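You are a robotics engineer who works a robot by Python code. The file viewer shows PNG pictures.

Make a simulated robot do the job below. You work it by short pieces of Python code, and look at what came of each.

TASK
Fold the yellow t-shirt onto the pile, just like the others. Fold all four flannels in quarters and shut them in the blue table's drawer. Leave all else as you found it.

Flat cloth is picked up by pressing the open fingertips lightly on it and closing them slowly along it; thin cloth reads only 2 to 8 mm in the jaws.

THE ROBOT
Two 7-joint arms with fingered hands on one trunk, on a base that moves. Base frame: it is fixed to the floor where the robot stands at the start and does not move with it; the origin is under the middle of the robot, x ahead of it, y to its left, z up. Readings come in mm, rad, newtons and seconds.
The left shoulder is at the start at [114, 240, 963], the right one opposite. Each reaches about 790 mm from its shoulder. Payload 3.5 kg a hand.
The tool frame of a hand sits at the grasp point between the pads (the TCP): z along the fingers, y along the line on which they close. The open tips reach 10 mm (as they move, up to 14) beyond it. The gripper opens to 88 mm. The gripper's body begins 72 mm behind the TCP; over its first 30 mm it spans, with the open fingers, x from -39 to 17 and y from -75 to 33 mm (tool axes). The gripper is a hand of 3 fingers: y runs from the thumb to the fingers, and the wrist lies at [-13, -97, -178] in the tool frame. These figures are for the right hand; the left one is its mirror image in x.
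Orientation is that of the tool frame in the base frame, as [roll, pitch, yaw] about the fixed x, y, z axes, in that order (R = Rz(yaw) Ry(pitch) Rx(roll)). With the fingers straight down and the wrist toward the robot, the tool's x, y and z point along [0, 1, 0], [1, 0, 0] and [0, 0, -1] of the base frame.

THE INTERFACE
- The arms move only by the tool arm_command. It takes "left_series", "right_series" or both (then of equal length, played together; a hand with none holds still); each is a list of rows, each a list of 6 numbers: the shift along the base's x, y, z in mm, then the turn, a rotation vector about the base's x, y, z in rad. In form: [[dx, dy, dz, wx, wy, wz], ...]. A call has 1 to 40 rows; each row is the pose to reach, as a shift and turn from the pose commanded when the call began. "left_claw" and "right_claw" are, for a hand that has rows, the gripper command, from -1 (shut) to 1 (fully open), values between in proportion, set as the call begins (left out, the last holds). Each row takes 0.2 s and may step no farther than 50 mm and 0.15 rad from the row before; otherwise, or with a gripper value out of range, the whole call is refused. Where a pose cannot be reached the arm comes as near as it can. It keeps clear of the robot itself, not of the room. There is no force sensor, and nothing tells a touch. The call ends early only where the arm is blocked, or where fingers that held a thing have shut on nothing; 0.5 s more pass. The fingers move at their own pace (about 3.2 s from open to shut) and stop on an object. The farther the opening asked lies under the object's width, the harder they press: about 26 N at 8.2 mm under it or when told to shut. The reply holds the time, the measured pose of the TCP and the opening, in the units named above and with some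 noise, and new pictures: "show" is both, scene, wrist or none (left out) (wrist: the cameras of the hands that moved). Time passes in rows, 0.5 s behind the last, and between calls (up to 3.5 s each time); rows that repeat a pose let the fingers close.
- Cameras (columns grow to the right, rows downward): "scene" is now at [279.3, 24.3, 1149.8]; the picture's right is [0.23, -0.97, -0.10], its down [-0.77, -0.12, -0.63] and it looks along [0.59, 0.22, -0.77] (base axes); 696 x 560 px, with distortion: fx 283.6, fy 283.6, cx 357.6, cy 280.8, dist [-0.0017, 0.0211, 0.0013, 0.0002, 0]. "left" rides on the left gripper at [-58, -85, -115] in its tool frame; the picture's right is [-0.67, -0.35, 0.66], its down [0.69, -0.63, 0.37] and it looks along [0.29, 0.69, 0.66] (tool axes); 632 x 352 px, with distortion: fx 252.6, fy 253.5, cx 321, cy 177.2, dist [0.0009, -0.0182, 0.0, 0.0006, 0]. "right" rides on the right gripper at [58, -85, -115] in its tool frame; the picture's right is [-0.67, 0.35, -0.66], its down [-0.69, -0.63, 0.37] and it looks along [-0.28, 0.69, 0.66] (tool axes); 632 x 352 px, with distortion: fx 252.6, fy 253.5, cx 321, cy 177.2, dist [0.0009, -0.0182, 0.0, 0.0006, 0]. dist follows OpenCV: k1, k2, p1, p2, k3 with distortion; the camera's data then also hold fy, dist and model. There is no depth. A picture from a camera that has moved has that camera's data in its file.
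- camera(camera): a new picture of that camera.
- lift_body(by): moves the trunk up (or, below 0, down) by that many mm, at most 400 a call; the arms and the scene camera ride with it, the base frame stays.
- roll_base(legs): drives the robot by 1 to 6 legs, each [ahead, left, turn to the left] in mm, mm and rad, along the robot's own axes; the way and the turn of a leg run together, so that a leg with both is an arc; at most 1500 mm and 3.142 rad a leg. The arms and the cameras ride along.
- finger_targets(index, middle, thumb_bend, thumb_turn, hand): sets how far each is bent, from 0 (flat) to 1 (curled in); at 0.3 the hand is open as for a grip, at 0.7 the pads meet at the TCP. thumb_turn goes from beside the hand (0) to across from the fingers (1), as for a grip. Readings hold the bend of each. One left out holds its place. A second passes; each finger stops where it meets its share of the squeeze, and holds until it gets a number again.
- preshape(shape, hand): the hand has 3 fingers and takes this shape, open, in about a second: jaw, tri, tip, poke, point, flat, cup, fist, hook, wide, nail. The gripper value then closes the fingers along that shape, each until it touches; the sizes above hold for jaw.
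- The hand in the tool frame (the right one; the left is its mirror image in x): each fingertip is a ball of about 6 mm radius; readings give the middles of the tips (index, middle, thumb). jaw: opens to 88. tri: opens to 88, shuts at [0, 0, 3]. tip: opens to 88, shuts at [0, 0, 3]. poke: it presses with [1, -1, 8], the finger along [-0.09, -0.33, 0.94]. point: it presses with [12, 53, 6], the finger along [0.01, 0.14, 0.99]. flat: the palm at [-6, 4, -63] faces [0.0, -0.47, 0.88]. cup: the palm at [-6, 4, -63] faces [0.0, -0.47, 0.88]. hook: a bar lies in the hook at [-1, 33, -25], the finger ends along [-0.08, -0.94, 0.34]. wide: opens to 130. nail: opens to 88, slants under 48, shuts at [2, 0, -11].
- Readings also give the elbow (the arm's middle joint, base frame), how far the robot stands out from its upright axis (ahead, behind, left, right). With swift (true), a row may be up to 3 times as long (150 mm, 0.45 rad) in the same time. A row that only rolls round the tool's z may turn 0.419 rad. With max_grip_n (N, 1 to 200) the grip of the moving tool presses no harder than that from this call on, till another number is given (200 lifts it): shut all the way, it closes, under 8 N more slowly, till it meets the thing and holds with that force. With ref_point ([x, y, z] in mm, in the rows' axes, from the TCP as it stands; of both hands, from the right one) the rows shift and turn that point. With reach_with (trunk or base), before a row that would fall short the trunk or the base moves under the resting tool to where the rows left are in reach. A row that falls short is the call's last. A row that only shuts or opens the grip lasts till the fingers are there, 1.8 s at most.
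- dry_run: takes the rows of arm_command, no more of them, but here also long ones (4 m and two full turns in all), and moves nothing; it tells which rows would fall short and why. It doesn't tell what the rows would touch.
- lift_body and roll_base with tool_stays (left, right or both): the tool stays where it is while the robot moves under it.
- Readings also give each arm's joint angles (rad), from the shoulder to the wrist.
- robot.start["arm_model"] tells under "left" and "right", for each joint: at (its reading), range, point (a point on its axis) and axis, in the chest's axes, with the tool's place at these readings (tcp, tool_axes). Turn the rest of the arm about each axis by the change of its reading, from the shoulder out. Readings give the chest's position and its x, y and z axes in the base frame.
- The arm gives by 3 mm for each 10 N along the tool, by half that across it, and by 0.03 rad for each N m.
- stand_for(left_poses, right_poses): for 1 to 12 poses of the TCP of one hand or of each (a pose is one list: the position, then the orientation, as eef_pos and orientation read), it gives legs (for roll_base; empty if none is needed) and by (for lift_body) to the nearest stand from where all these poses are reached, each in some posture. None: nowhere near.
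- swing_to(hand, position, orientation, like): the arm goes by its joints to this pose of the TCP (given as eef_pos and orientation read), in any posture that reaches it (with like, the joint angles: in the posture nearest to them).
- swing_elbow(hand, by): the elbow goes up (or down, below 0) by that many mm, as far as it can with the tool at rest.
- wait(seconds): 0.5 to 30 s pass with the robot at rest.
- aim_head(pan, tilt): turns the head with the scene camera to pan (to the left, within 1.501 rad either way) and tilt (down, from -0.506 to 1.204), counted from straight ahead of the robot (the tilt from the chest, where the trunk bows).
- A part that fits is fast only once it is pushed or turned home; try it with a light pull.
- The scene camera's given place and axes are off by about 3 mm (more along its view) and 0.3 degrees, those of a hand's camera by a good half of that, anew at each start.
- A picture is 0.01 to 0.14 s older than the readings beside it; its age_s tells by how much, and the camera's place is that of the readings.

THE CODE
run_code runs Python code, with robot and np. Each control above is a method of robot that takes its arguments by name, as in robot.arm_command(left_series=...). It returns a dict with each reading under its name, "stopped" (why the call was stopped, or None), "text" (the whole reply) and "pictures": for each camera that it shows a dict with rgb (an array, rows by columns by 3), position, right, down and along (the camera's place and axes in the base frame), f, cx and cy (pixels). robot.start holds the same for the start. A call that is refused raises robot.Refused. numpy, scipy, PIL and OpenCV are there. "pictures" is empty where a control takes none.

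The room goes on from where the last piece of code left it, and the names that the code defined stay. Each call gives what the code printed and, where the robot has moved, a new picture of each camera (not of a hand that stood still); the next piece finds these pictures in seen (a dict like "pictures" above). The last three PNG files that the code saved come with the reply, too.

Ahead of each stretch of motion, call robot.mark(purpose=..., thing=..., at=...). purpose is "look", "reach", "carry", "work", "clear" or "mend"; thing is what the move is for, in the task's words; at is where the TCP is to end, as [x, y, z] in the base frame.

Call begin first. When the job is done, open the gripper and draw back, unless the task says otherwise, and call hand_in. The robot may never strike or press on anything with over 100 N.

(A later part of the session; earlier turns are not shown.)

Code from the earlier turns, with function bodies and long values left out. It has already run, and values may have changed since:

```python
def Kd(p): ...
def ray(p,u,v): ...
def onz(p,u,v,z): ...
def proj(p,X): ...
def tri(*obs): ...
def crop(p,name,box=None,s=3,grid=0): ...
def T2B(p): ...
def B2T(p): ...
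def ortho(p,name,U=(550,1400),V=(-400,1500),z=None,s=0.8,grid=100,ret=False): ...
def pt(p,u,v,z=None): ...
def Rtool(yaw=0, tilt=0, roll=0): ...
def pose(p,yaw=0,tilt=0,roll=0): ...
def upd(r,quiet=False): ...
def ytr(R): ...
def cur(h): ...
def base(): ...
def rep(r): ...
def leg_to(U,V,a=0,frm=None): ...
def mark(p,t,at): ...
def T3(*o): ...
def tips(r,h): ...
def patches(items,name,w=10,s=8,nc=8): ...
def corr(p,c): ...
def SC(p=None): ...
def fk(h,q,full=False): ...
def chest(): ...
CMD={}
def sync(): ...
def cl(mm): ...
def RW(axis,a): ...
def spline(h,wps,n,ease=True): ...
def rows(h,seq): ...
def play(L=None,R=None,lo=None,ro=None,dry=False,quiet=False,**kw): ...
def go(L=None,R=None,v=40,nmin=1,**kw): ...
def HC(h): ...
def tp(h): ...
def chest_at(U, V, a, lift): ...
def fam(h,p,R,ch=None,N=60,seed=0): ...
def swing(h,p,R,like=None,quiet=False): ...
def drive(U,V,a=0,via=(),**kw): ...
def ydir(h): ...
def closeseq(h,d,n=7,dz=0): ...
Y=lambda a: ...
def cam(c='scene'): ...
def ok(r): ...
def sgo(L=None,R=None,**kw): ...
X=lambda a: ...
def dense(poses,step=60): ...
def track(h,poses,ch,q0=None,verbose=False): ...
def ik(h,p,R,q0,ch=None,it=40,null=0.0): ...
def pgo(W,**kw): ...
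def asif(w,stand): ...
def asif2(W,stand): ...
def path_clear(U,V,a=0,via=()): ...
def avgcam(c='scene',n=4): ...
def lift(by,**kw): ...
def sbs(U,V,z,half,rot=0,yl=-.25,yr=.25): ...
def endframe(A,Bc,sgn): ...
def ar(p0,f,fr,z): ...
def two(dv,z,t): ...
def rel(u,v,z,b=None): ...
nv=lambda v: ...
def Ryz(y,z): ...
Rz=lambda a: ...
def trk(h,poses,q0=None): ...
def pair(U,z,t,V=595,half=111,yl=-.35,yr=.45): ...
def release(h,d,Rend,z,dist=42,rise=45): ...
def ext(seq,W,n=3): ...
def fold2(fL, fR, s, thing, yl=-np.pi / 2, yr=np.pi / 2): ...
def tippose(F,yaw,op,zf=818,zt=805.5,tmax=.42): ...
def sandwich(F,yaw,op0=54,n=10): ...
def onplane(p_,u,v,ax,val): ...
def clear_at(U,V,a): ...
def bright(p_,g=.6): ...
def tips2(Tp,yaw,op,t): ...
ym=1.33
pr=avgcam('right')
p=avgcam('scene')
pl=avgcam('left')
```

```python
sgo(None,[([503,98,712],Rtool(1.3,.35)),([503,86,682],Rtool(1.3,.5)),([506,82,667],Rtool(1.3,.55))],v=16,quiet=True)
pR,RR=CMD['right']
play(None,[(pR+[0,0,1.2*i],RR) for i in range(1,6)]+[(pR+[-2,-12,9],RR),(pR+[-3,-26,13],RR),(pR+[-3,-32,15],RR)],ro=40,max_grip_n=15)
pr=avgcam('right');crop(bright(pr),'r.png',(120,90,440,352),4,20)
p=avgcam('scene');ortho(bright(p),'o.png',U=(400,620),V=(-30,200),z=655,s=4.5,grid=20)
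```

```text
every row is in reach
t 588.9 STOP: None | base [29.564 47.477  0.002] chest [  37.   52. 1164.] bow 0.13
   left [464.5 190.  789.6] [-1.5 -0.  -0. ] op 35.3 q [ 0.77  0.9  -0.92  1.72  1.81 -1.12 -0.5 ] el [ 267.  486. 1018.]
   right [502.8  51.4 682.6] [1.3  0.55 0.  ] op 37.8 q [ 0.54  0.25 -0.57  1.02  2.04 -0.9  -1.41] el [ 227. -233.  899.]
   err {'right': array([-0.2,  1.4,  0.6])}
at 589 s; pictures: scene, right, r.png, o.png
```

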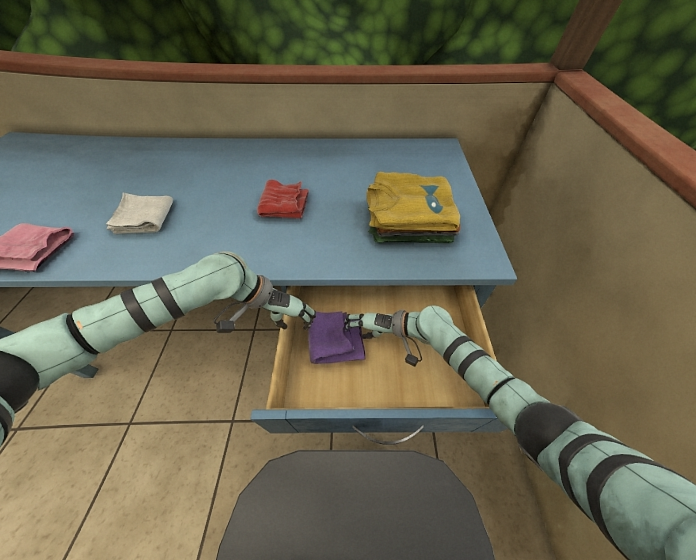

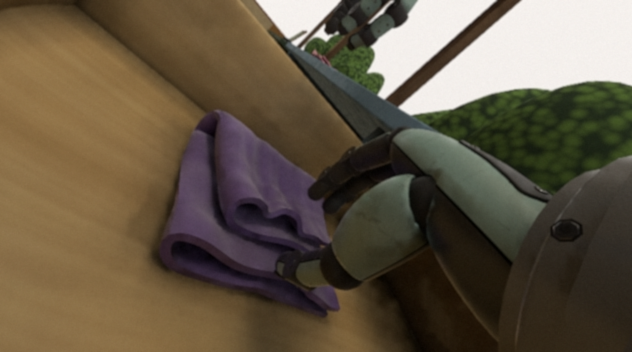

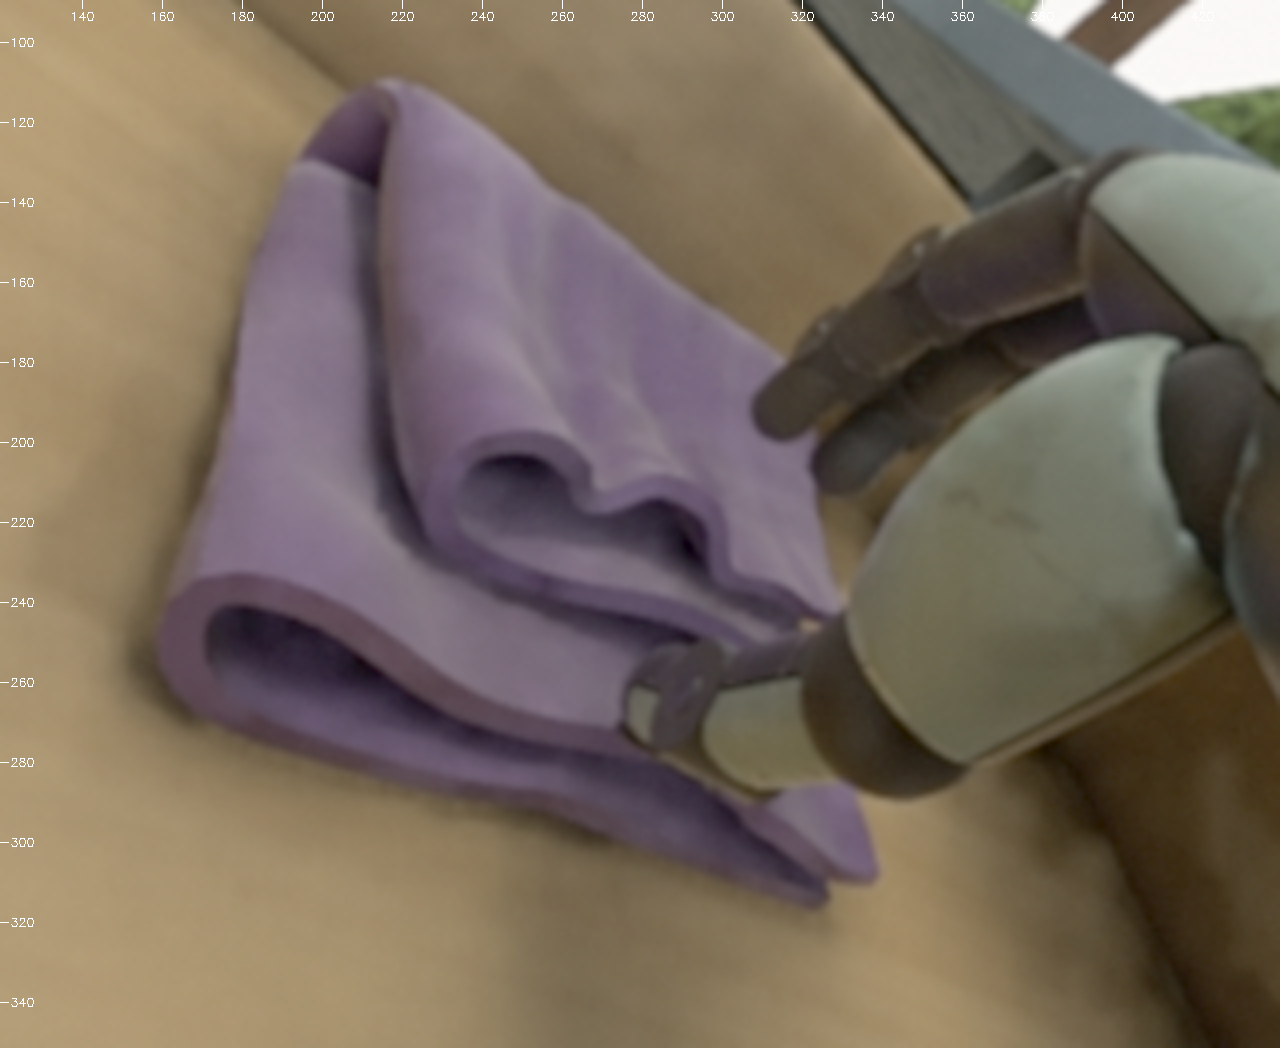

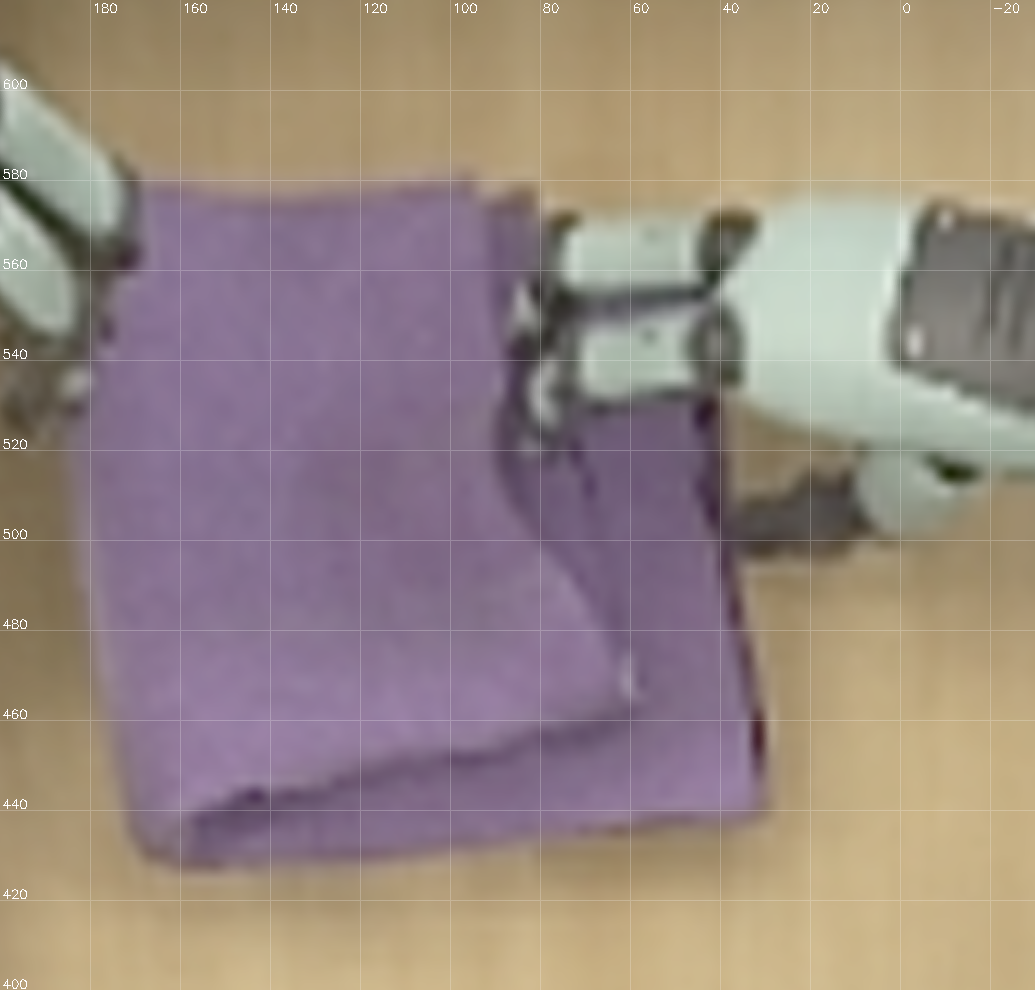

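```python
for nme,uv,V_ in[('T2 bot',(262,242),67),('T2 bot',(280,245),71),('T2 bot',(292,249),73),('T1 arch under',(284,214),89),('T3 top',(255,269),38),('T3 top',(274,270),41)]:
    print(nme,onplane(pr,*uv,1,V_).round(1))
w0=tips2([509,56,668],ym,46,.38); w1=tips2([511,60,645],ym,46,.29)
sgo(None,[w0,w1],v=18,ro=47); print(tp('right'))
pr=avgcam('right');crop(bright(pr),'r.png',(160,130,400,330),5,20)
```

```text
T2 bot [501.2  67.  645.2]
T2 bot [516.   71.  647.7]
T2 bot [527.7  73.  648.7]
T1 arch under [510.   89.  660.2]
T3 top [491.9  38.  648.6]
T3 top [503.9  41.  651.4]
every row is in reach
t 590.5 STOP: None | base [29.564 47.477  0.002] chest [  37.   52. 1164.] bow 0.13
   left [464.2 190.1 789.8] [-1.5 -0.  -0. ] op 35.3 q [ 0.77  0.9  -0.92  1.72  1.81 -1.12 -0.5 ] el [ 267.  486. 1018.]
   right [517.3  88.1 657.3] [ 1.33  0.29 -0.  ] op 46.4 q [ 0.75  0.18 -0.81  0.84  1.82 -0.76 -1.15] el [ 276. -195.  927.]
   err {'right': array([-0.2,  1.4,  1. ])}
[[518.8 117.5 661.6]
 [532.2 114.8 662.5]
 [511.1  60.5 646.2]]
at 590 s; pictures: scene, right, r.png
```

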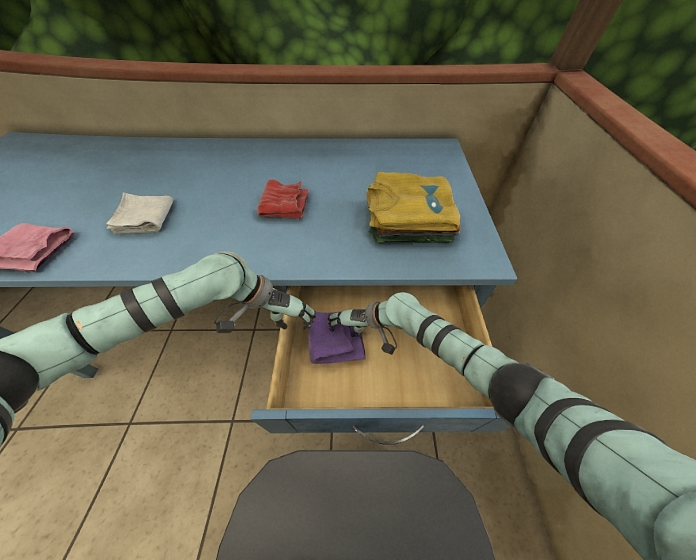

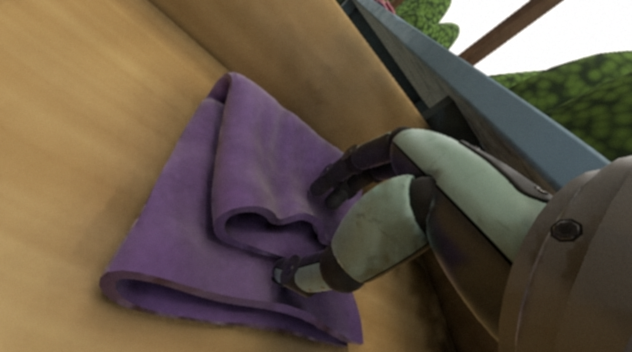

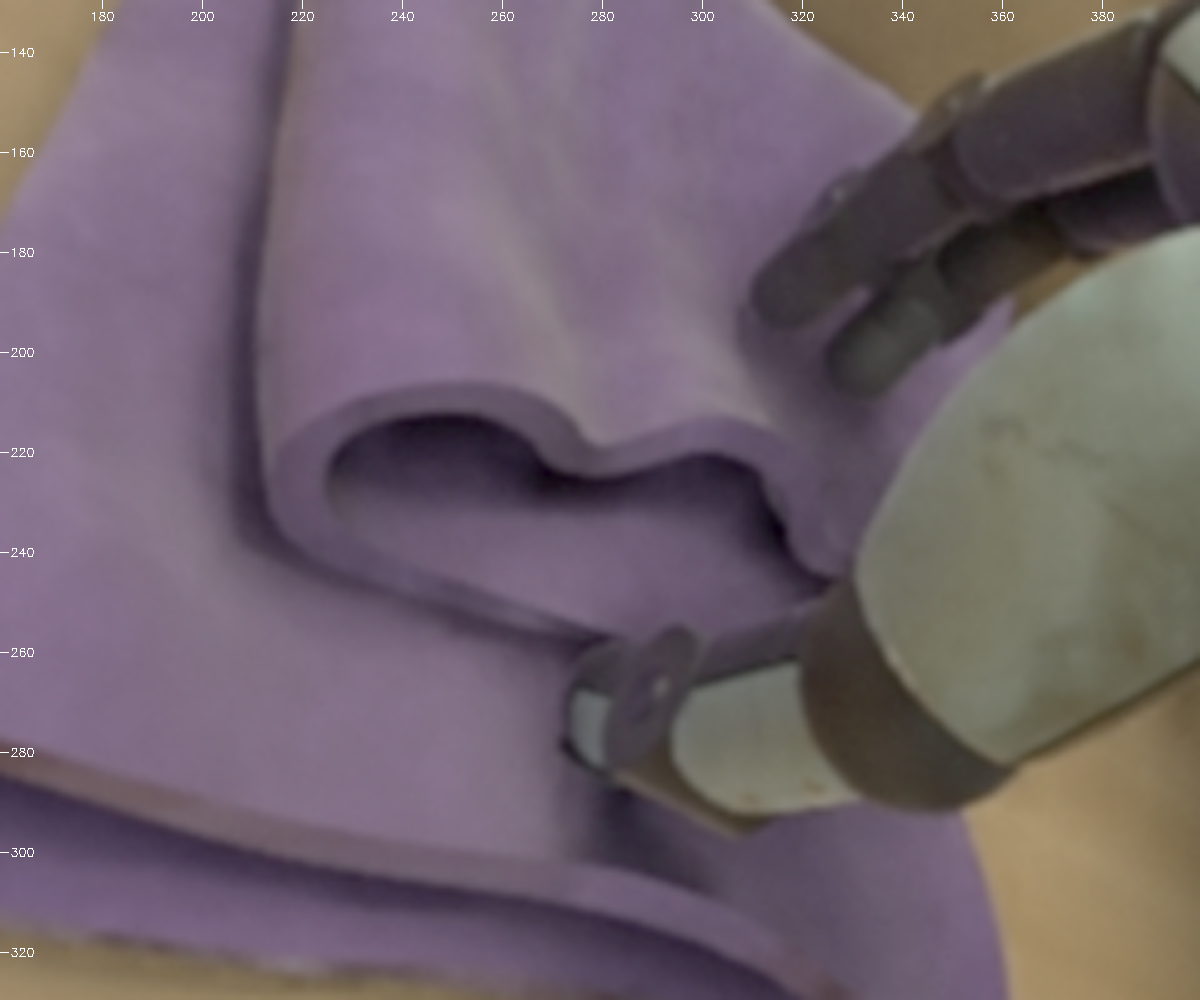

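```python
ev=np.array([np.cos(ym),np.sin(ym)])
def tf(s,zt,op,zf):
    return tips2([*(np.array([511,60])+ev*s),zt],ym,op,np.arcsin(np.clip((zf-zt)/(op+13),-.1,.4)))
play(None,[tf(2,644,46,656),tf(3,643.5,46,651)],quiet=True); print(tp('right'))
seq=[tf(8.5,644,41,651),tf(14,647,35,651),tf(19.5,650,30,651.5),tf(25,650.5,24,652),tf(30,650.5,19,653),tf(35,650.5,13,654),tf(39,650.5,8,654.5),tf(42,650.5,3,655),tf(43,650.5,2,655),tf(43,650.5,2,655)]
play(None,seq,ro=0,max_grip_n=12); print(tp('right'))
crop(bright(avgcam('right')),'r0.png',(160,130,400,330),4,20)
pR,RR=CMD['right']
go(None,[(pR+[-1,-5,18],Rtool(ym,.4))],v=9)
pr=avgcam('right');crop(bright(pr),'r.png',(160,130,400,330),4,20)
p=avgcam('scene');ortho(bright(p),'o.png',U=(400,620),V=(-30,200),z=655,s=4.5,grid=20)
```

```text
[[521.  121.9 651.6]
 [535.1 118.1 652.6]
 [512.1  61.3 646.7]]
t 593.9 STOP: None | base [29.564 47.477  0.002] chest [  37.   52. 1164.] bow 0.13
   left [464.4 190.3 789.7] [-1.5  0.  -0. ] op 35.3 q [ 0.77  0.9  -0.92  1.72  1.81 -1.12 -0.5 ] el [ 267.  486. 1018.]
   right [523.2 109.5 656.3] [1.33 0.31 0.  ] op 0.7 q [ 0.78  0.1  -0.76  0.72  1.84 -0.77 -1.23] el [ 281. -170.  932.]
   err {'right': array([0.4, 1.7, 0.7])}
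[[519.2 115.7 652.8]
 [534.  112.1 653.1]
 [519.6  95.4 648.1]]
t 595.2 STOP: None | base [29.564 47.477  0.002] chest [  38.   52. 1164.] bow 0.13
   left [464.5 190.2 789.7] [-1.5 -0.  -0. ] op 35.3 q [ 0.77  0.9  -0.92  1.72  1.81 -1.12 -0.5 ] el [ 267.  486. 1018.]
   right [521.9 103.8 673.5] [ 1.33  0.4  -0.  ] op 0.0 q [ 0.72  0.15 -0.71  0.84  1.89 -0.79 -1.27] el [ 270. -188.  922.]
   err {'right': array([ 0.2,  1. , -0.1])}
at 595 s; pictures: scene, right, r0.png, r.png, o.png
```

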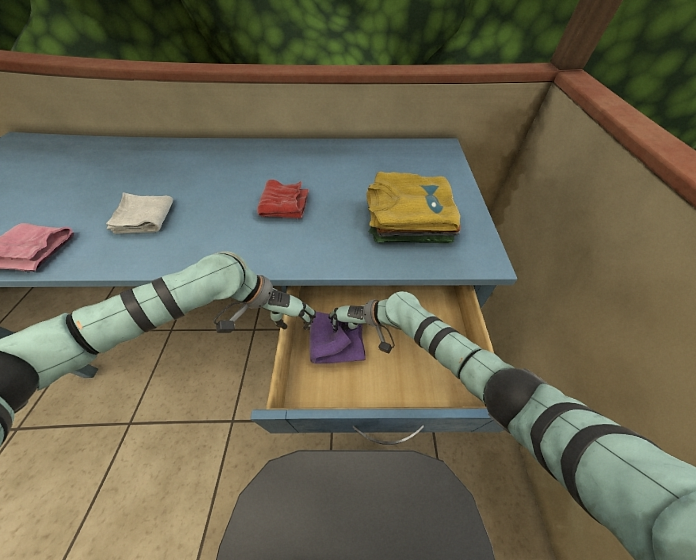

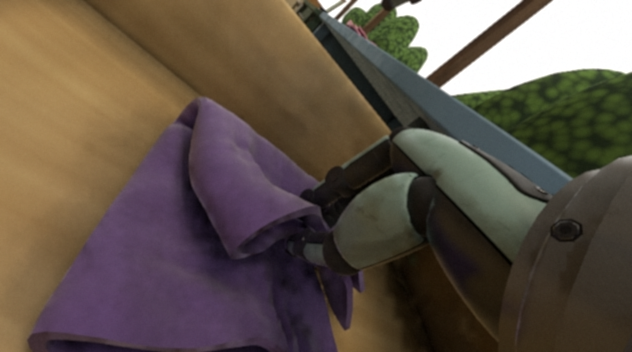

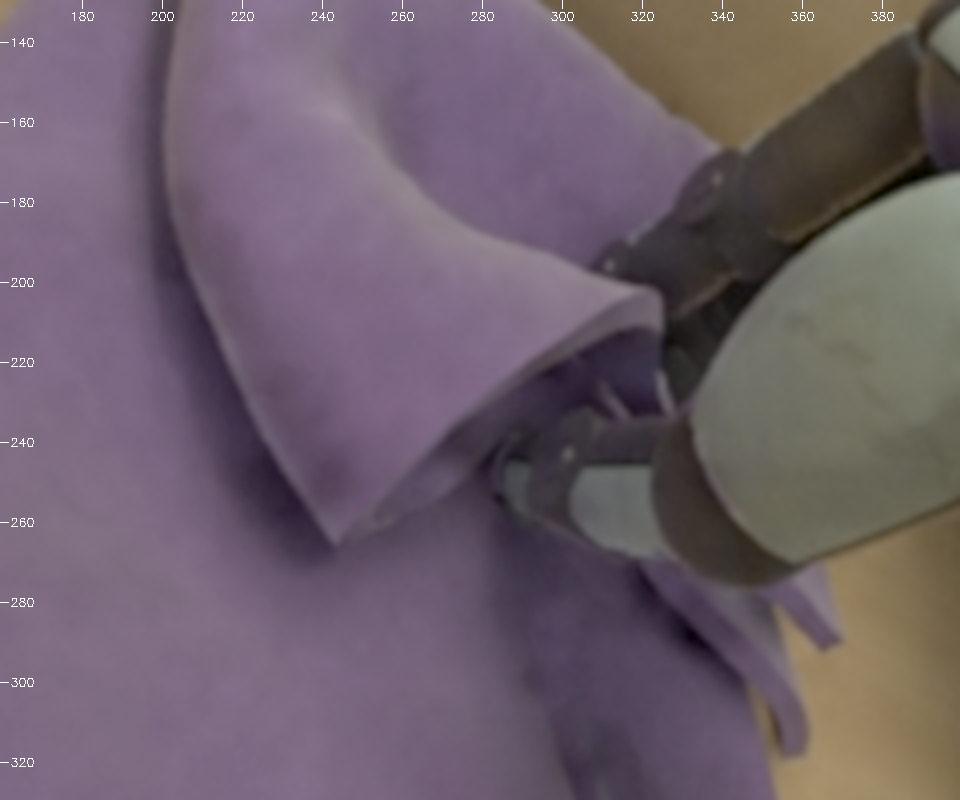

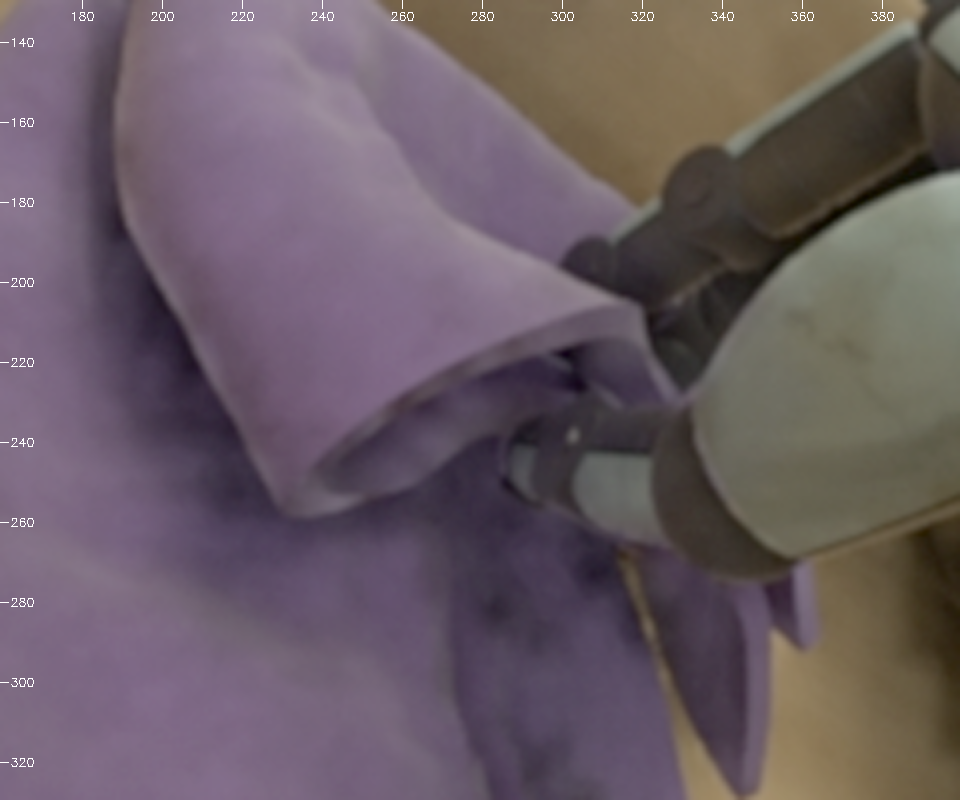

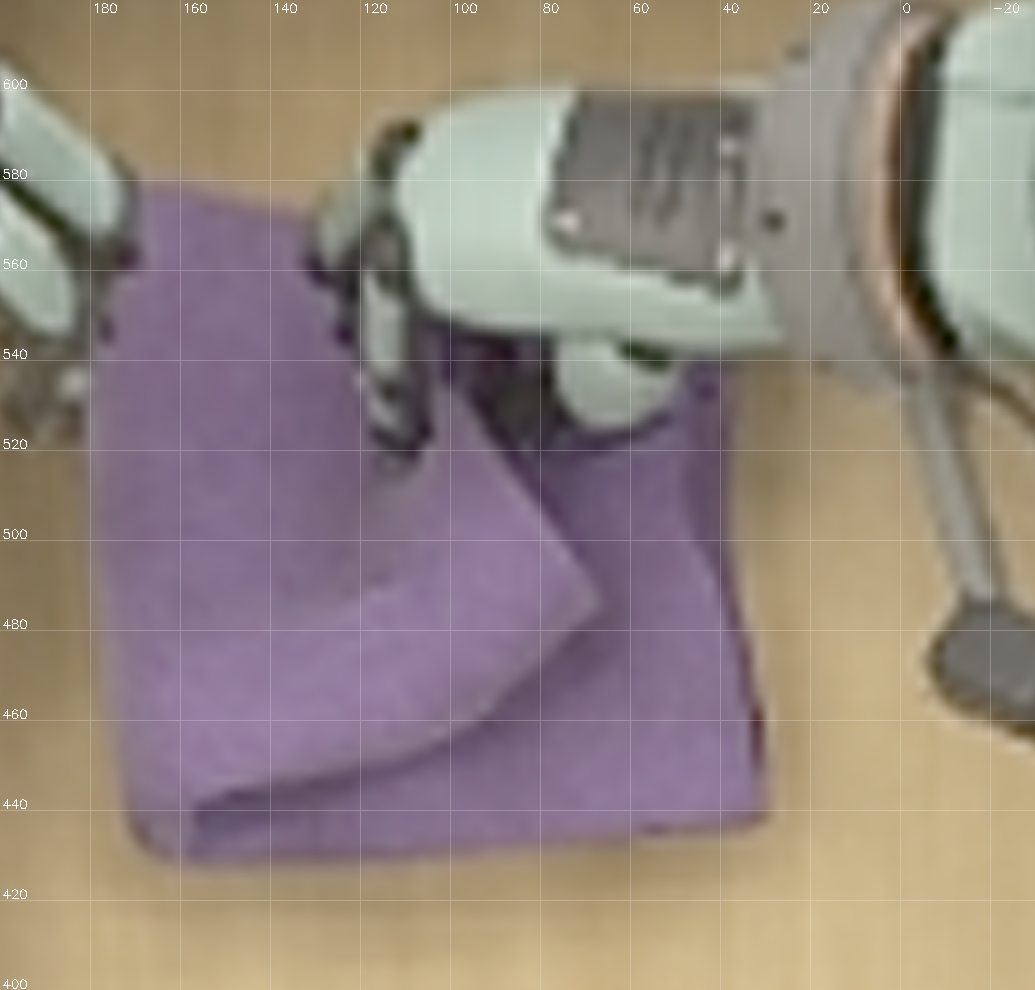

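```python
sgo(None,[([518,92,695],Rtool(1.3,.5)),([513,70,688],Rtool(1.26,.6)),([513,67,664],Rtool(1.25,.62))],v=12,quiet=True)
crop(bright(avgcam('right')),'r0.png',(140,90,400,330),4,20)
pR,RR=CMD['right']
play(None,[(pR+[0,-.5*i,1.3*i],RR) for i in range(1,5)]+[(pR+[-2,-12,7],RR),(pR+[-4,-26,9],RR),(pR+[-6,-42,12],RR),(pR+[-8,-55,22],RR)],ro=24,max_grip_n=15)
pr=avgcam('right');crop(bright(pr),'r.png',(140,90,400,330),4,20)
p=avgcam('scene');ortho(bright(p),'o.png',U=(400,620),V=(-30,200),z=655,s=4.5,grid=20)
```

```text
every row is in reach
t 599.5 STOP: None | base [29.564 47.477  0.002] chest [  37.   52. 1164.] bow 0.13
   left [464.5 189.9 789.6] [-1.5 -0.  -0. ] op 35.3 q [ 0.77  0.9  -0.92  1.72  1.81 -1.12 -0.5 ] el [ 267.  486. 1018.]
   right [504.4  12.8 685.8] [ 1.26  0.62 -0.  ] op 25.2 q [ 0.47  0.3  -0.48  1.05  2.15 -0.96 -1.49] el [ 209. -251.  893.]
   err {'right': array([-0.6,  0.8, -0.2])}
at 599 s; pictures: scene, right, r0.png, r.png, o.png
```

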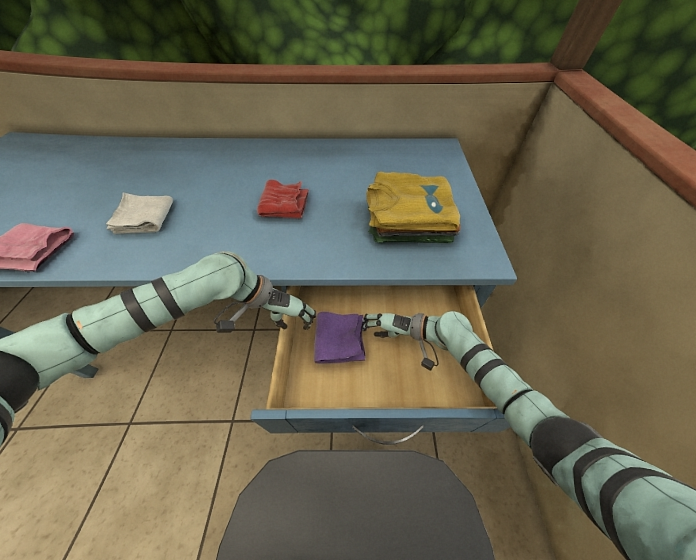

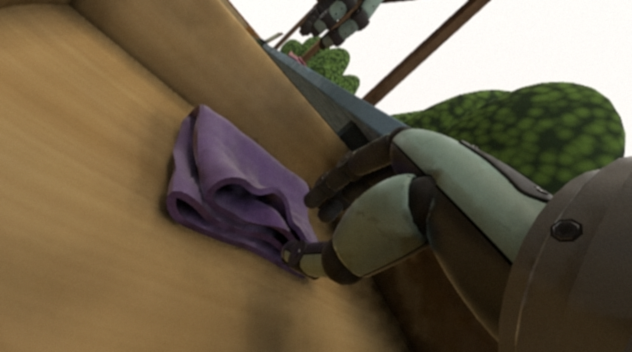

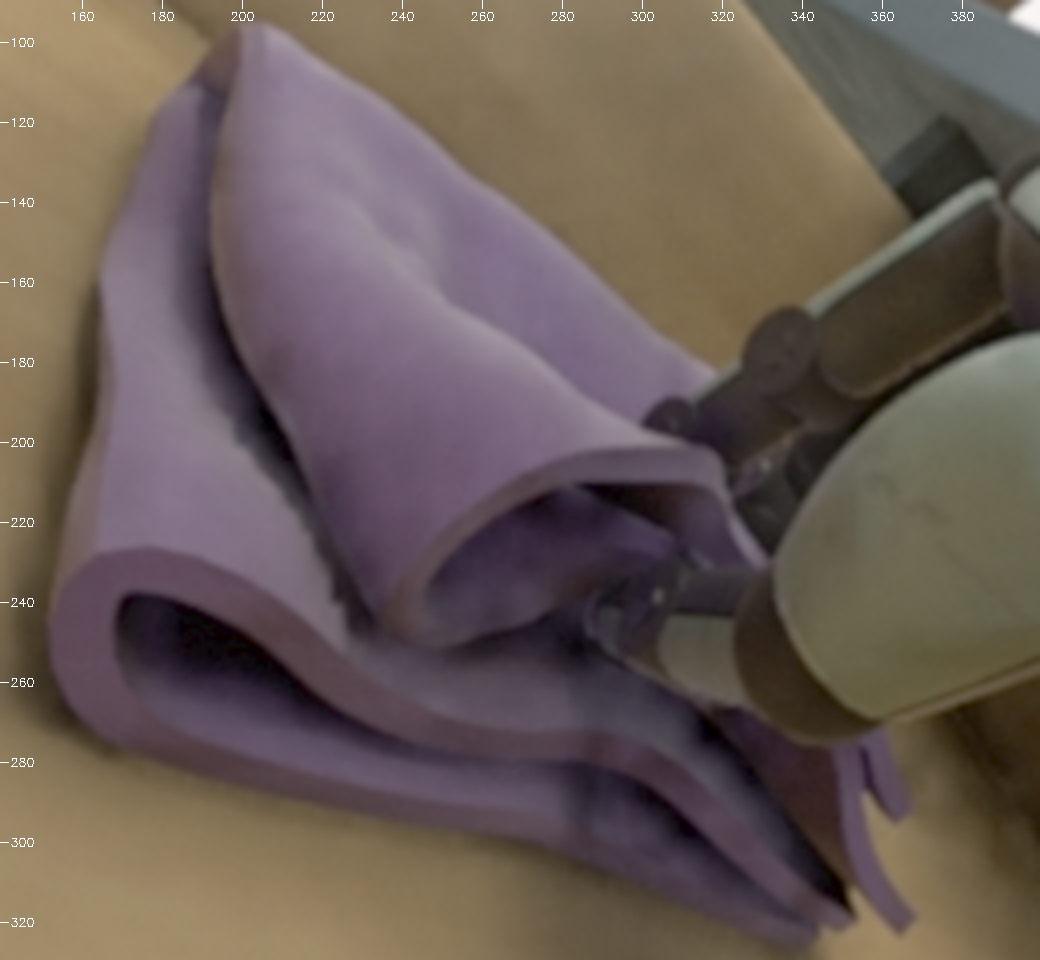

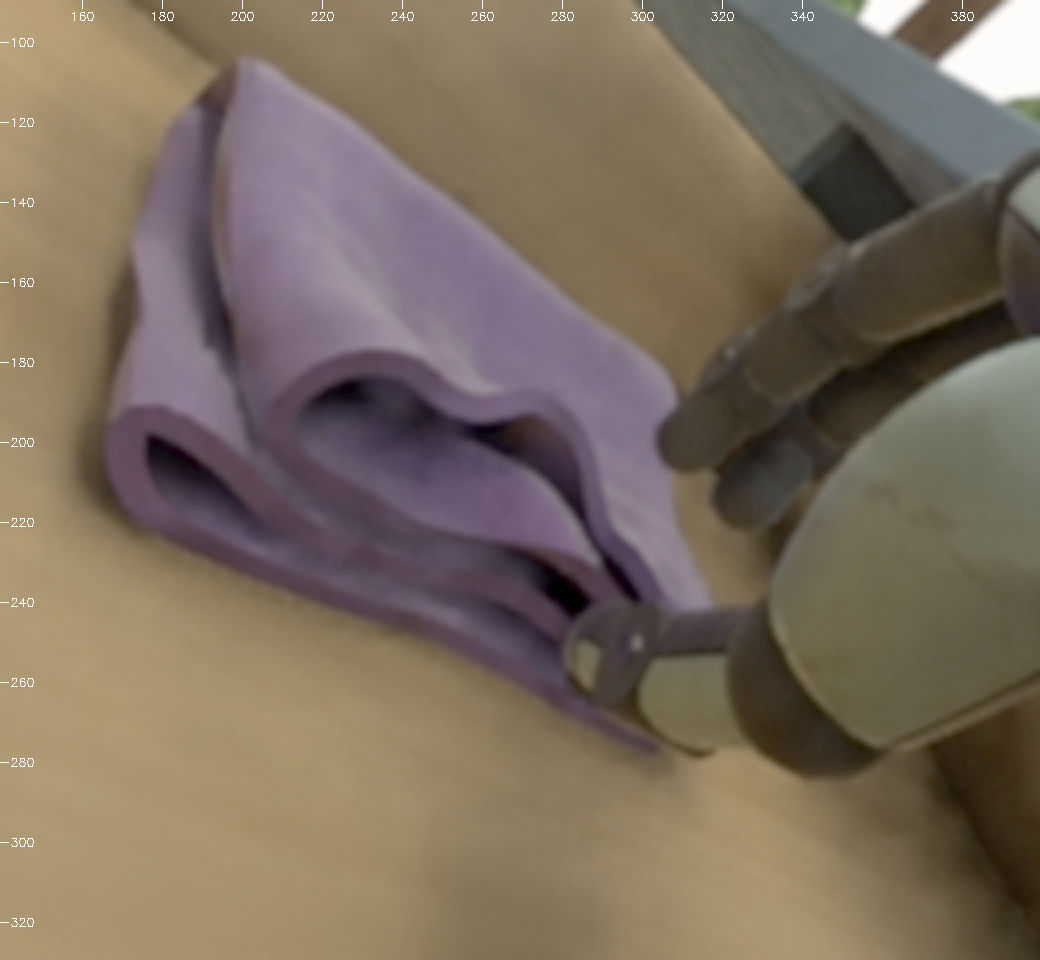

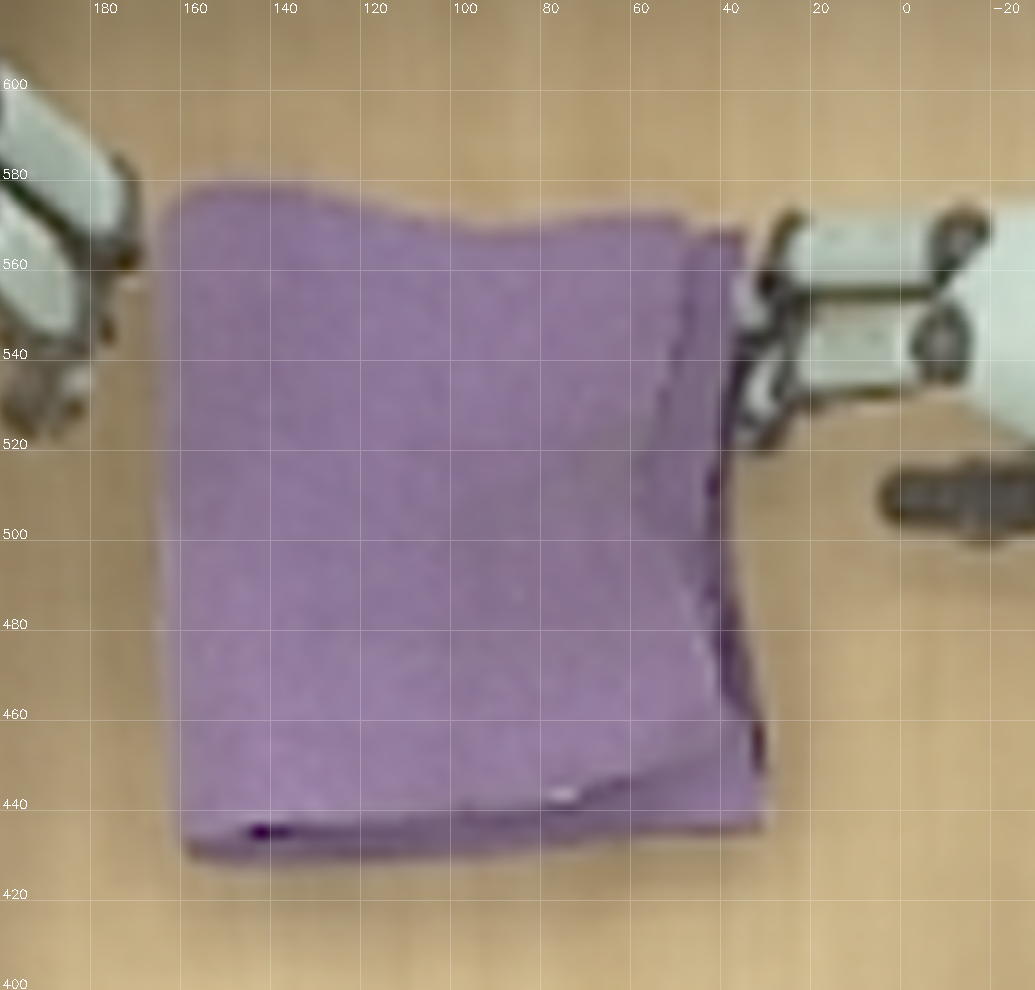

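```python
st=(185,470,0); via=[(40,370,0)]; print(path_clear(*st,via=via).round()[::4])
W=[(([812,672,880],Rtool(-.2)),([872,280,880],Rtool(.2))),(([812,672,826],Rtool(-.2)),([872,280,826],Rtool(.2))),(([700,672,826],Rtool(-.2)),([740,320,826],Rtool(.2))),(([608,672,826],Rtool(-.2)),([605,345,826],Rtool(.2))),
   (([560,672,860],Rtool(-.1,.5)),([560,345,860],Rtool(.1,.5))),(([520,672,815],Rtool(0,1.0)),([520,345,815],Rtool(0,1.0))),(([570,672,812],Rtool(0,1.0)),([570,345,812],Rtool(0,1.0))),(([560,672,960],Rtool(0,.5)),([560,345,960],Rtool(0,.5)))]
W2=asif2(W,st)
go([w[0] for w in W2],[([500,-60,900],Rtool(.8,.3))]+[w[1] for w in W2],dry=True)
for h,i in(('left',0),('right',1)): print(track(h,[w[i] for w in W2],chest(),verbose=True))
```

```text
[29. 28. 37. 48. 58. 56. 55. 57. 50. 33. 29. 25. 22. 33. 46.]
left hand would fall short: row 33, 34, 35 (row 33: joint 4 at its end (1 is at the shoulder); short by 5.0 mm and 0.017 rad; the last pose is in reach with the trunk moved by 100.0 mm; with reach_with the robot looks for a place from which the rows are in reach)
right hand would fall short: row 34, 35 (row 34: joint 4 at its end (1 is at the shoulder); short by 20.0 mm and 0.035 rad; the last pose is in reach with the trunk moved by 50.0 mm; with reach_with the robot looks for a place from which the rows are in reach)
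   left [656. 251. 880.] 0.0 [ 1.05  0.81 -0.87  1.41  1.19 -1.22  0.93] [ 327.  446. 1062.]
   left [656. 251. 826.] 0.0 [ 0.99  0.75 -0.9   1.32  1.09 -1.09  0.87] [ 322.  435. 1037.]
   left [544. 251. 826.] 0.0 [ 0.77  0.95 -0.88  1.86  0.96 -1.26  1.22] [ 262.  497. 1029.]
   left [452. 250. 826.] 0.0 [ 0.59  1.07 -0.87  2.2   0.86 -1.39  1.44] [ 214.  529. 1028.]
   left [404. 250. 860.] 0.0 [ 0.16  1.04 -0.84  2.47 -0.07 -1.35  1.73] [114. 539. 990.]
   left [364. 250. 815.] 0.0 [-0.12  0.81 -0.97  2.09 -1.22 -1.31  2.3 ] [ 28. 492. 938.]
   left [414. 250. 812.] 0.0 [-0.01  0.77 -0.92  2.02 -1.14 -1.23  2.26] [ 59. 484. 927.]
   left [404. 250. 960.] 55.3 [-0.05 -0.14 -0.14  2.49  0.2  -1.39  0.37] [ 52. 252. 860.]
 55.3/0.02
   right [ 717. -141.  880.] 0.0 [ 1.14  0.57 -0.71  0.99  1.15 -1.19  0.63] [ 357. -278. 1055.]
   right [ 717. -141.  826.] 0.0 [ 1.1   0.51 -0.73  0.86  1.09 -1.03  0.54] [ 354. -263. 1037.]
   right [ 585. -101.  826.] 0.0 [ 0.8   0.69 -0.76  1.66  0.94 -1.38  1.11] [ 288. -335.  990.]
   right [450. -77. 826.] 0.0 [ 0.57  0.74 -0.81  2.17  0.85 -1.7   1.47] [ 228. -361.  959.]
   right [405. -77. 860.] 0.0 [ 0.28  0.76 -0.96  2.42 -0.04 -1.58  1.66] [ 143. -375.  930.]
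   right [365. -77. 815.] 0.0 [ 0.06  0.66 -1.19  2.05 -1.09 -1.51  2.2 ] [  71. -352.  904.]
   right [415. -77. 812.] 0.0 [ 0.15  0.63 -1.12  1.97 -1.02 -1.43  2.18] [ 101. -344.  900.]
   right [405. -77. 960.] 29.9 [-0.07 -0.21 -0.5   2.49 -0.15 -1.48  0.54] [  49. -126.  864.]
 29.9/0.02
at 599 s; pictures: scene
```

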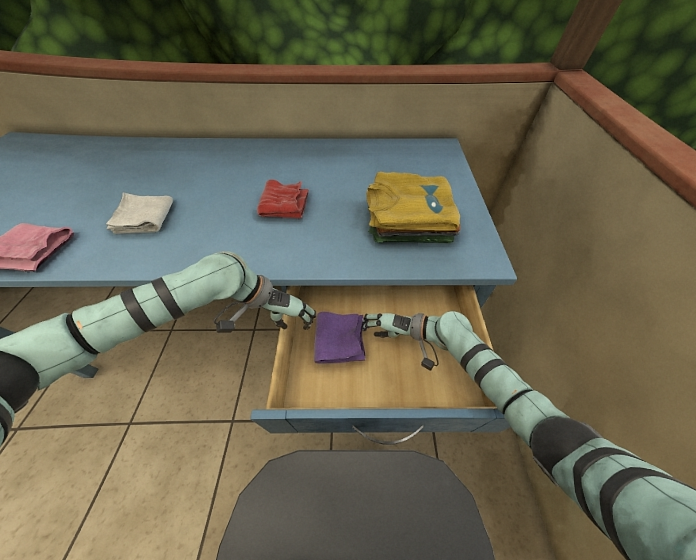

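```python
st=(170,475,0); via=[(35,375,0)]; print(path_clear(*st,via=via).min())
mark('reach','red flannel',[872,280,826])
sgo([([490,220,860],Rtool(-1.0)),([570,250,915],Rtool(-.35))],[([495,-20,770],Rtool(1.1,.5)),([500,-90,870],Rtool(.7,.25)),([570,-135,925],Rtool(.35))],lo=44,ro=44,v=45,quiet=True)
drive(*st,via=via)
W=[(([805,672,872],Rtool(-.15)),([868,280,872],Rtool(.15)))]
pgo(W,v=30)
pl=avgcam('left');pr=avgcam('right');p=avgcam('scene')
ortho(pl,'ol.png',U=(700,920),V=(560,790),z=825,s=3,grid=20);ortho(pr,'or.png',U=(770,990),V=(170,400),z=825,s=3,grid=20)
```

```text
28.273673506616603
every row is in reach
t 605.6 STOP: None | base [168.279 480.928  -0.004] chest [ 182.  480. 1164.] bow 0.13
   left [713.2 677.7 913.3] [-0.35 -0.   -0.  ] op 43.6 q [ 0.95  1.05 -0.83  1.87  1.29 -1.3   1.01] el [ 427.  934. 1084.]
   right [713.5 293.9 924.6] [ 0.35 -0.   -0.  ] op 42.8 q [ 0.81  0.84 -0.54  1.87  1.29 -1.59  0.97] el [ 424.   56. 1023.]
every row is in reach
t 607.6 STOP: None | base [168.153 480.864  -0.004] chest [ 180.  479. 1164.] bow 0.13
   left [803.4 671.1 872.8] [-0.15 -0.    0.  ] op 43.6 q [ 1.06  0.79 -0.88  1.4   1.14 -1.24  1.01] el [ 473.  866. 1059.]
   right [867.  279.6 872.4] [0.15 0.   0.  ] op 42.8 q [ 1.11  0.52 -0.59  0.96  1.05 -1.22  0.64] el [ 498.  159. 1044.]
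   err {'left': array([-1.6, -0.9,  0.8]), 'right': array([-1. , -0.4,  0.4])}
at 608 s; pictures: scene, right, left, ol.png, or.png
```

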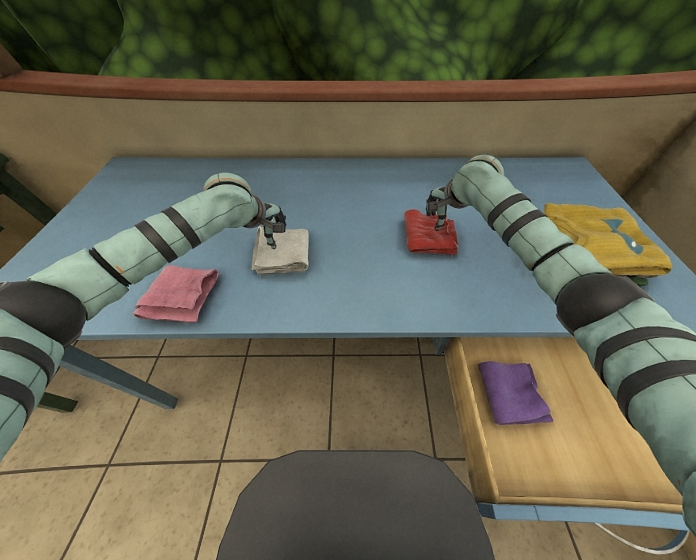

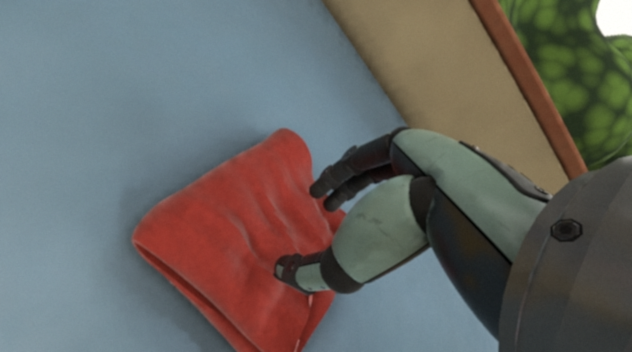

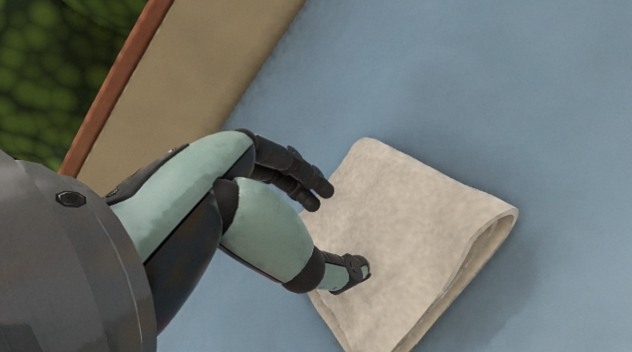

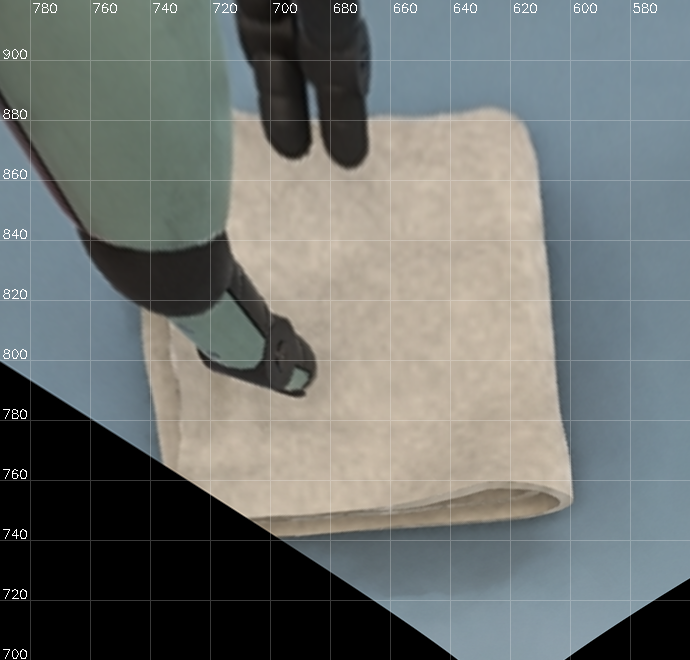

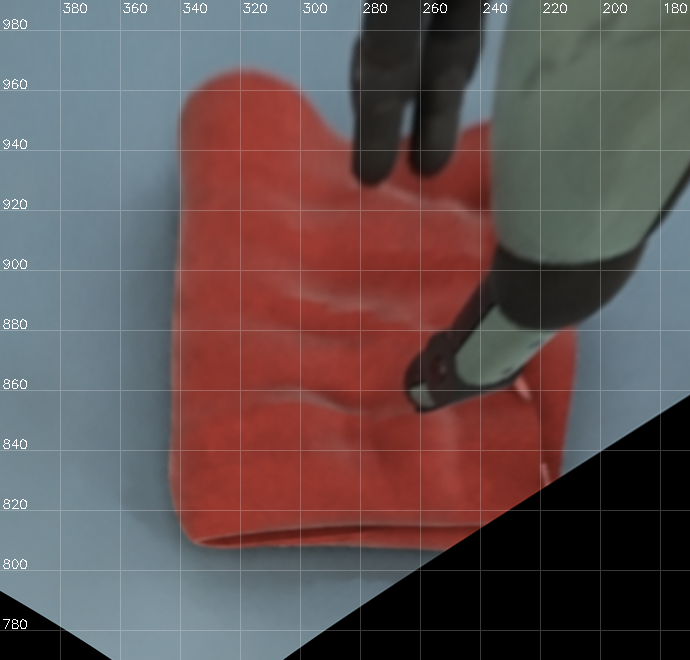

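```python
for h in('left','right'): CMD[h]=(CMD[h][0]+[-1.2,-.6,.6],CMD[h][1])
pgo([(([820,675,850],Rtool(-.1)),([884,279,850],Rtool(.1))),(([822,675,828],Rtool(-.1)),([886,279,827],Rtool(.1)))],v=13)
mark('work','red flannel',[618,315,827])
pgo([(([772,675,828],Rtool(-.115)),([826,287,827],Rtool(.1)))],v=13)
pl=avgcam('left');pr=avgcam('right');p=avgcam('scene')
ortho(p,'o.png',U=(660,960),V=(170,790),z=815,s=2.2,grid=20)
```

```text
every row is in reach
t 609.0 STOP: None | base [168.153 480.864  -0.004] chest [ 180.  479. 1164.] bow 0.13
   left [821.8 674.8 828.6] [-0.1 -0.  -0. ] op 43.6 q [ 1.04  0.69 -0.9   1.22  1.05 -1.12  0.96] el [ 478.  843. 1041.]
   right [886.4 278.7 826.8] [0.1 0.  0. ] op 42.8 q [ 1.17  0.41 -0.62  0.64  0.99 -1.    0.5 ] el [ 508.  197. 1048.]
   err {'left': array([-0.2, -0.2,  0.6]), 'right': array([ 0.4, -0.3, -0.2])}
every row is in reach
t 610.7 STOP: None | base [168.153 480.864  -0.004] chest [ 180.  479. 1164.] bow 0.13
   left [771.7 674.8 828.5] [-0.11  0.    0.  ] op 43.6 q [ 0.93  0.8  -0.89  1.51  1.   -1.22  1.13] el [ 450.  879. 1032.]
   right [825.6 287.1 827. ] [0.1  0.01 0.  ] op 44.6 q [ 0.94  0.54 -0.61  1.18  0.92 -1.24  0.83] el [ 466.  140. 1004.]
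   err {'left': array([-0.3, -0.2,  0.5]), 'right': array([-0.4,  0.1,  0. ])}
at 611 s; pictures: scene, right, left, o.png
```

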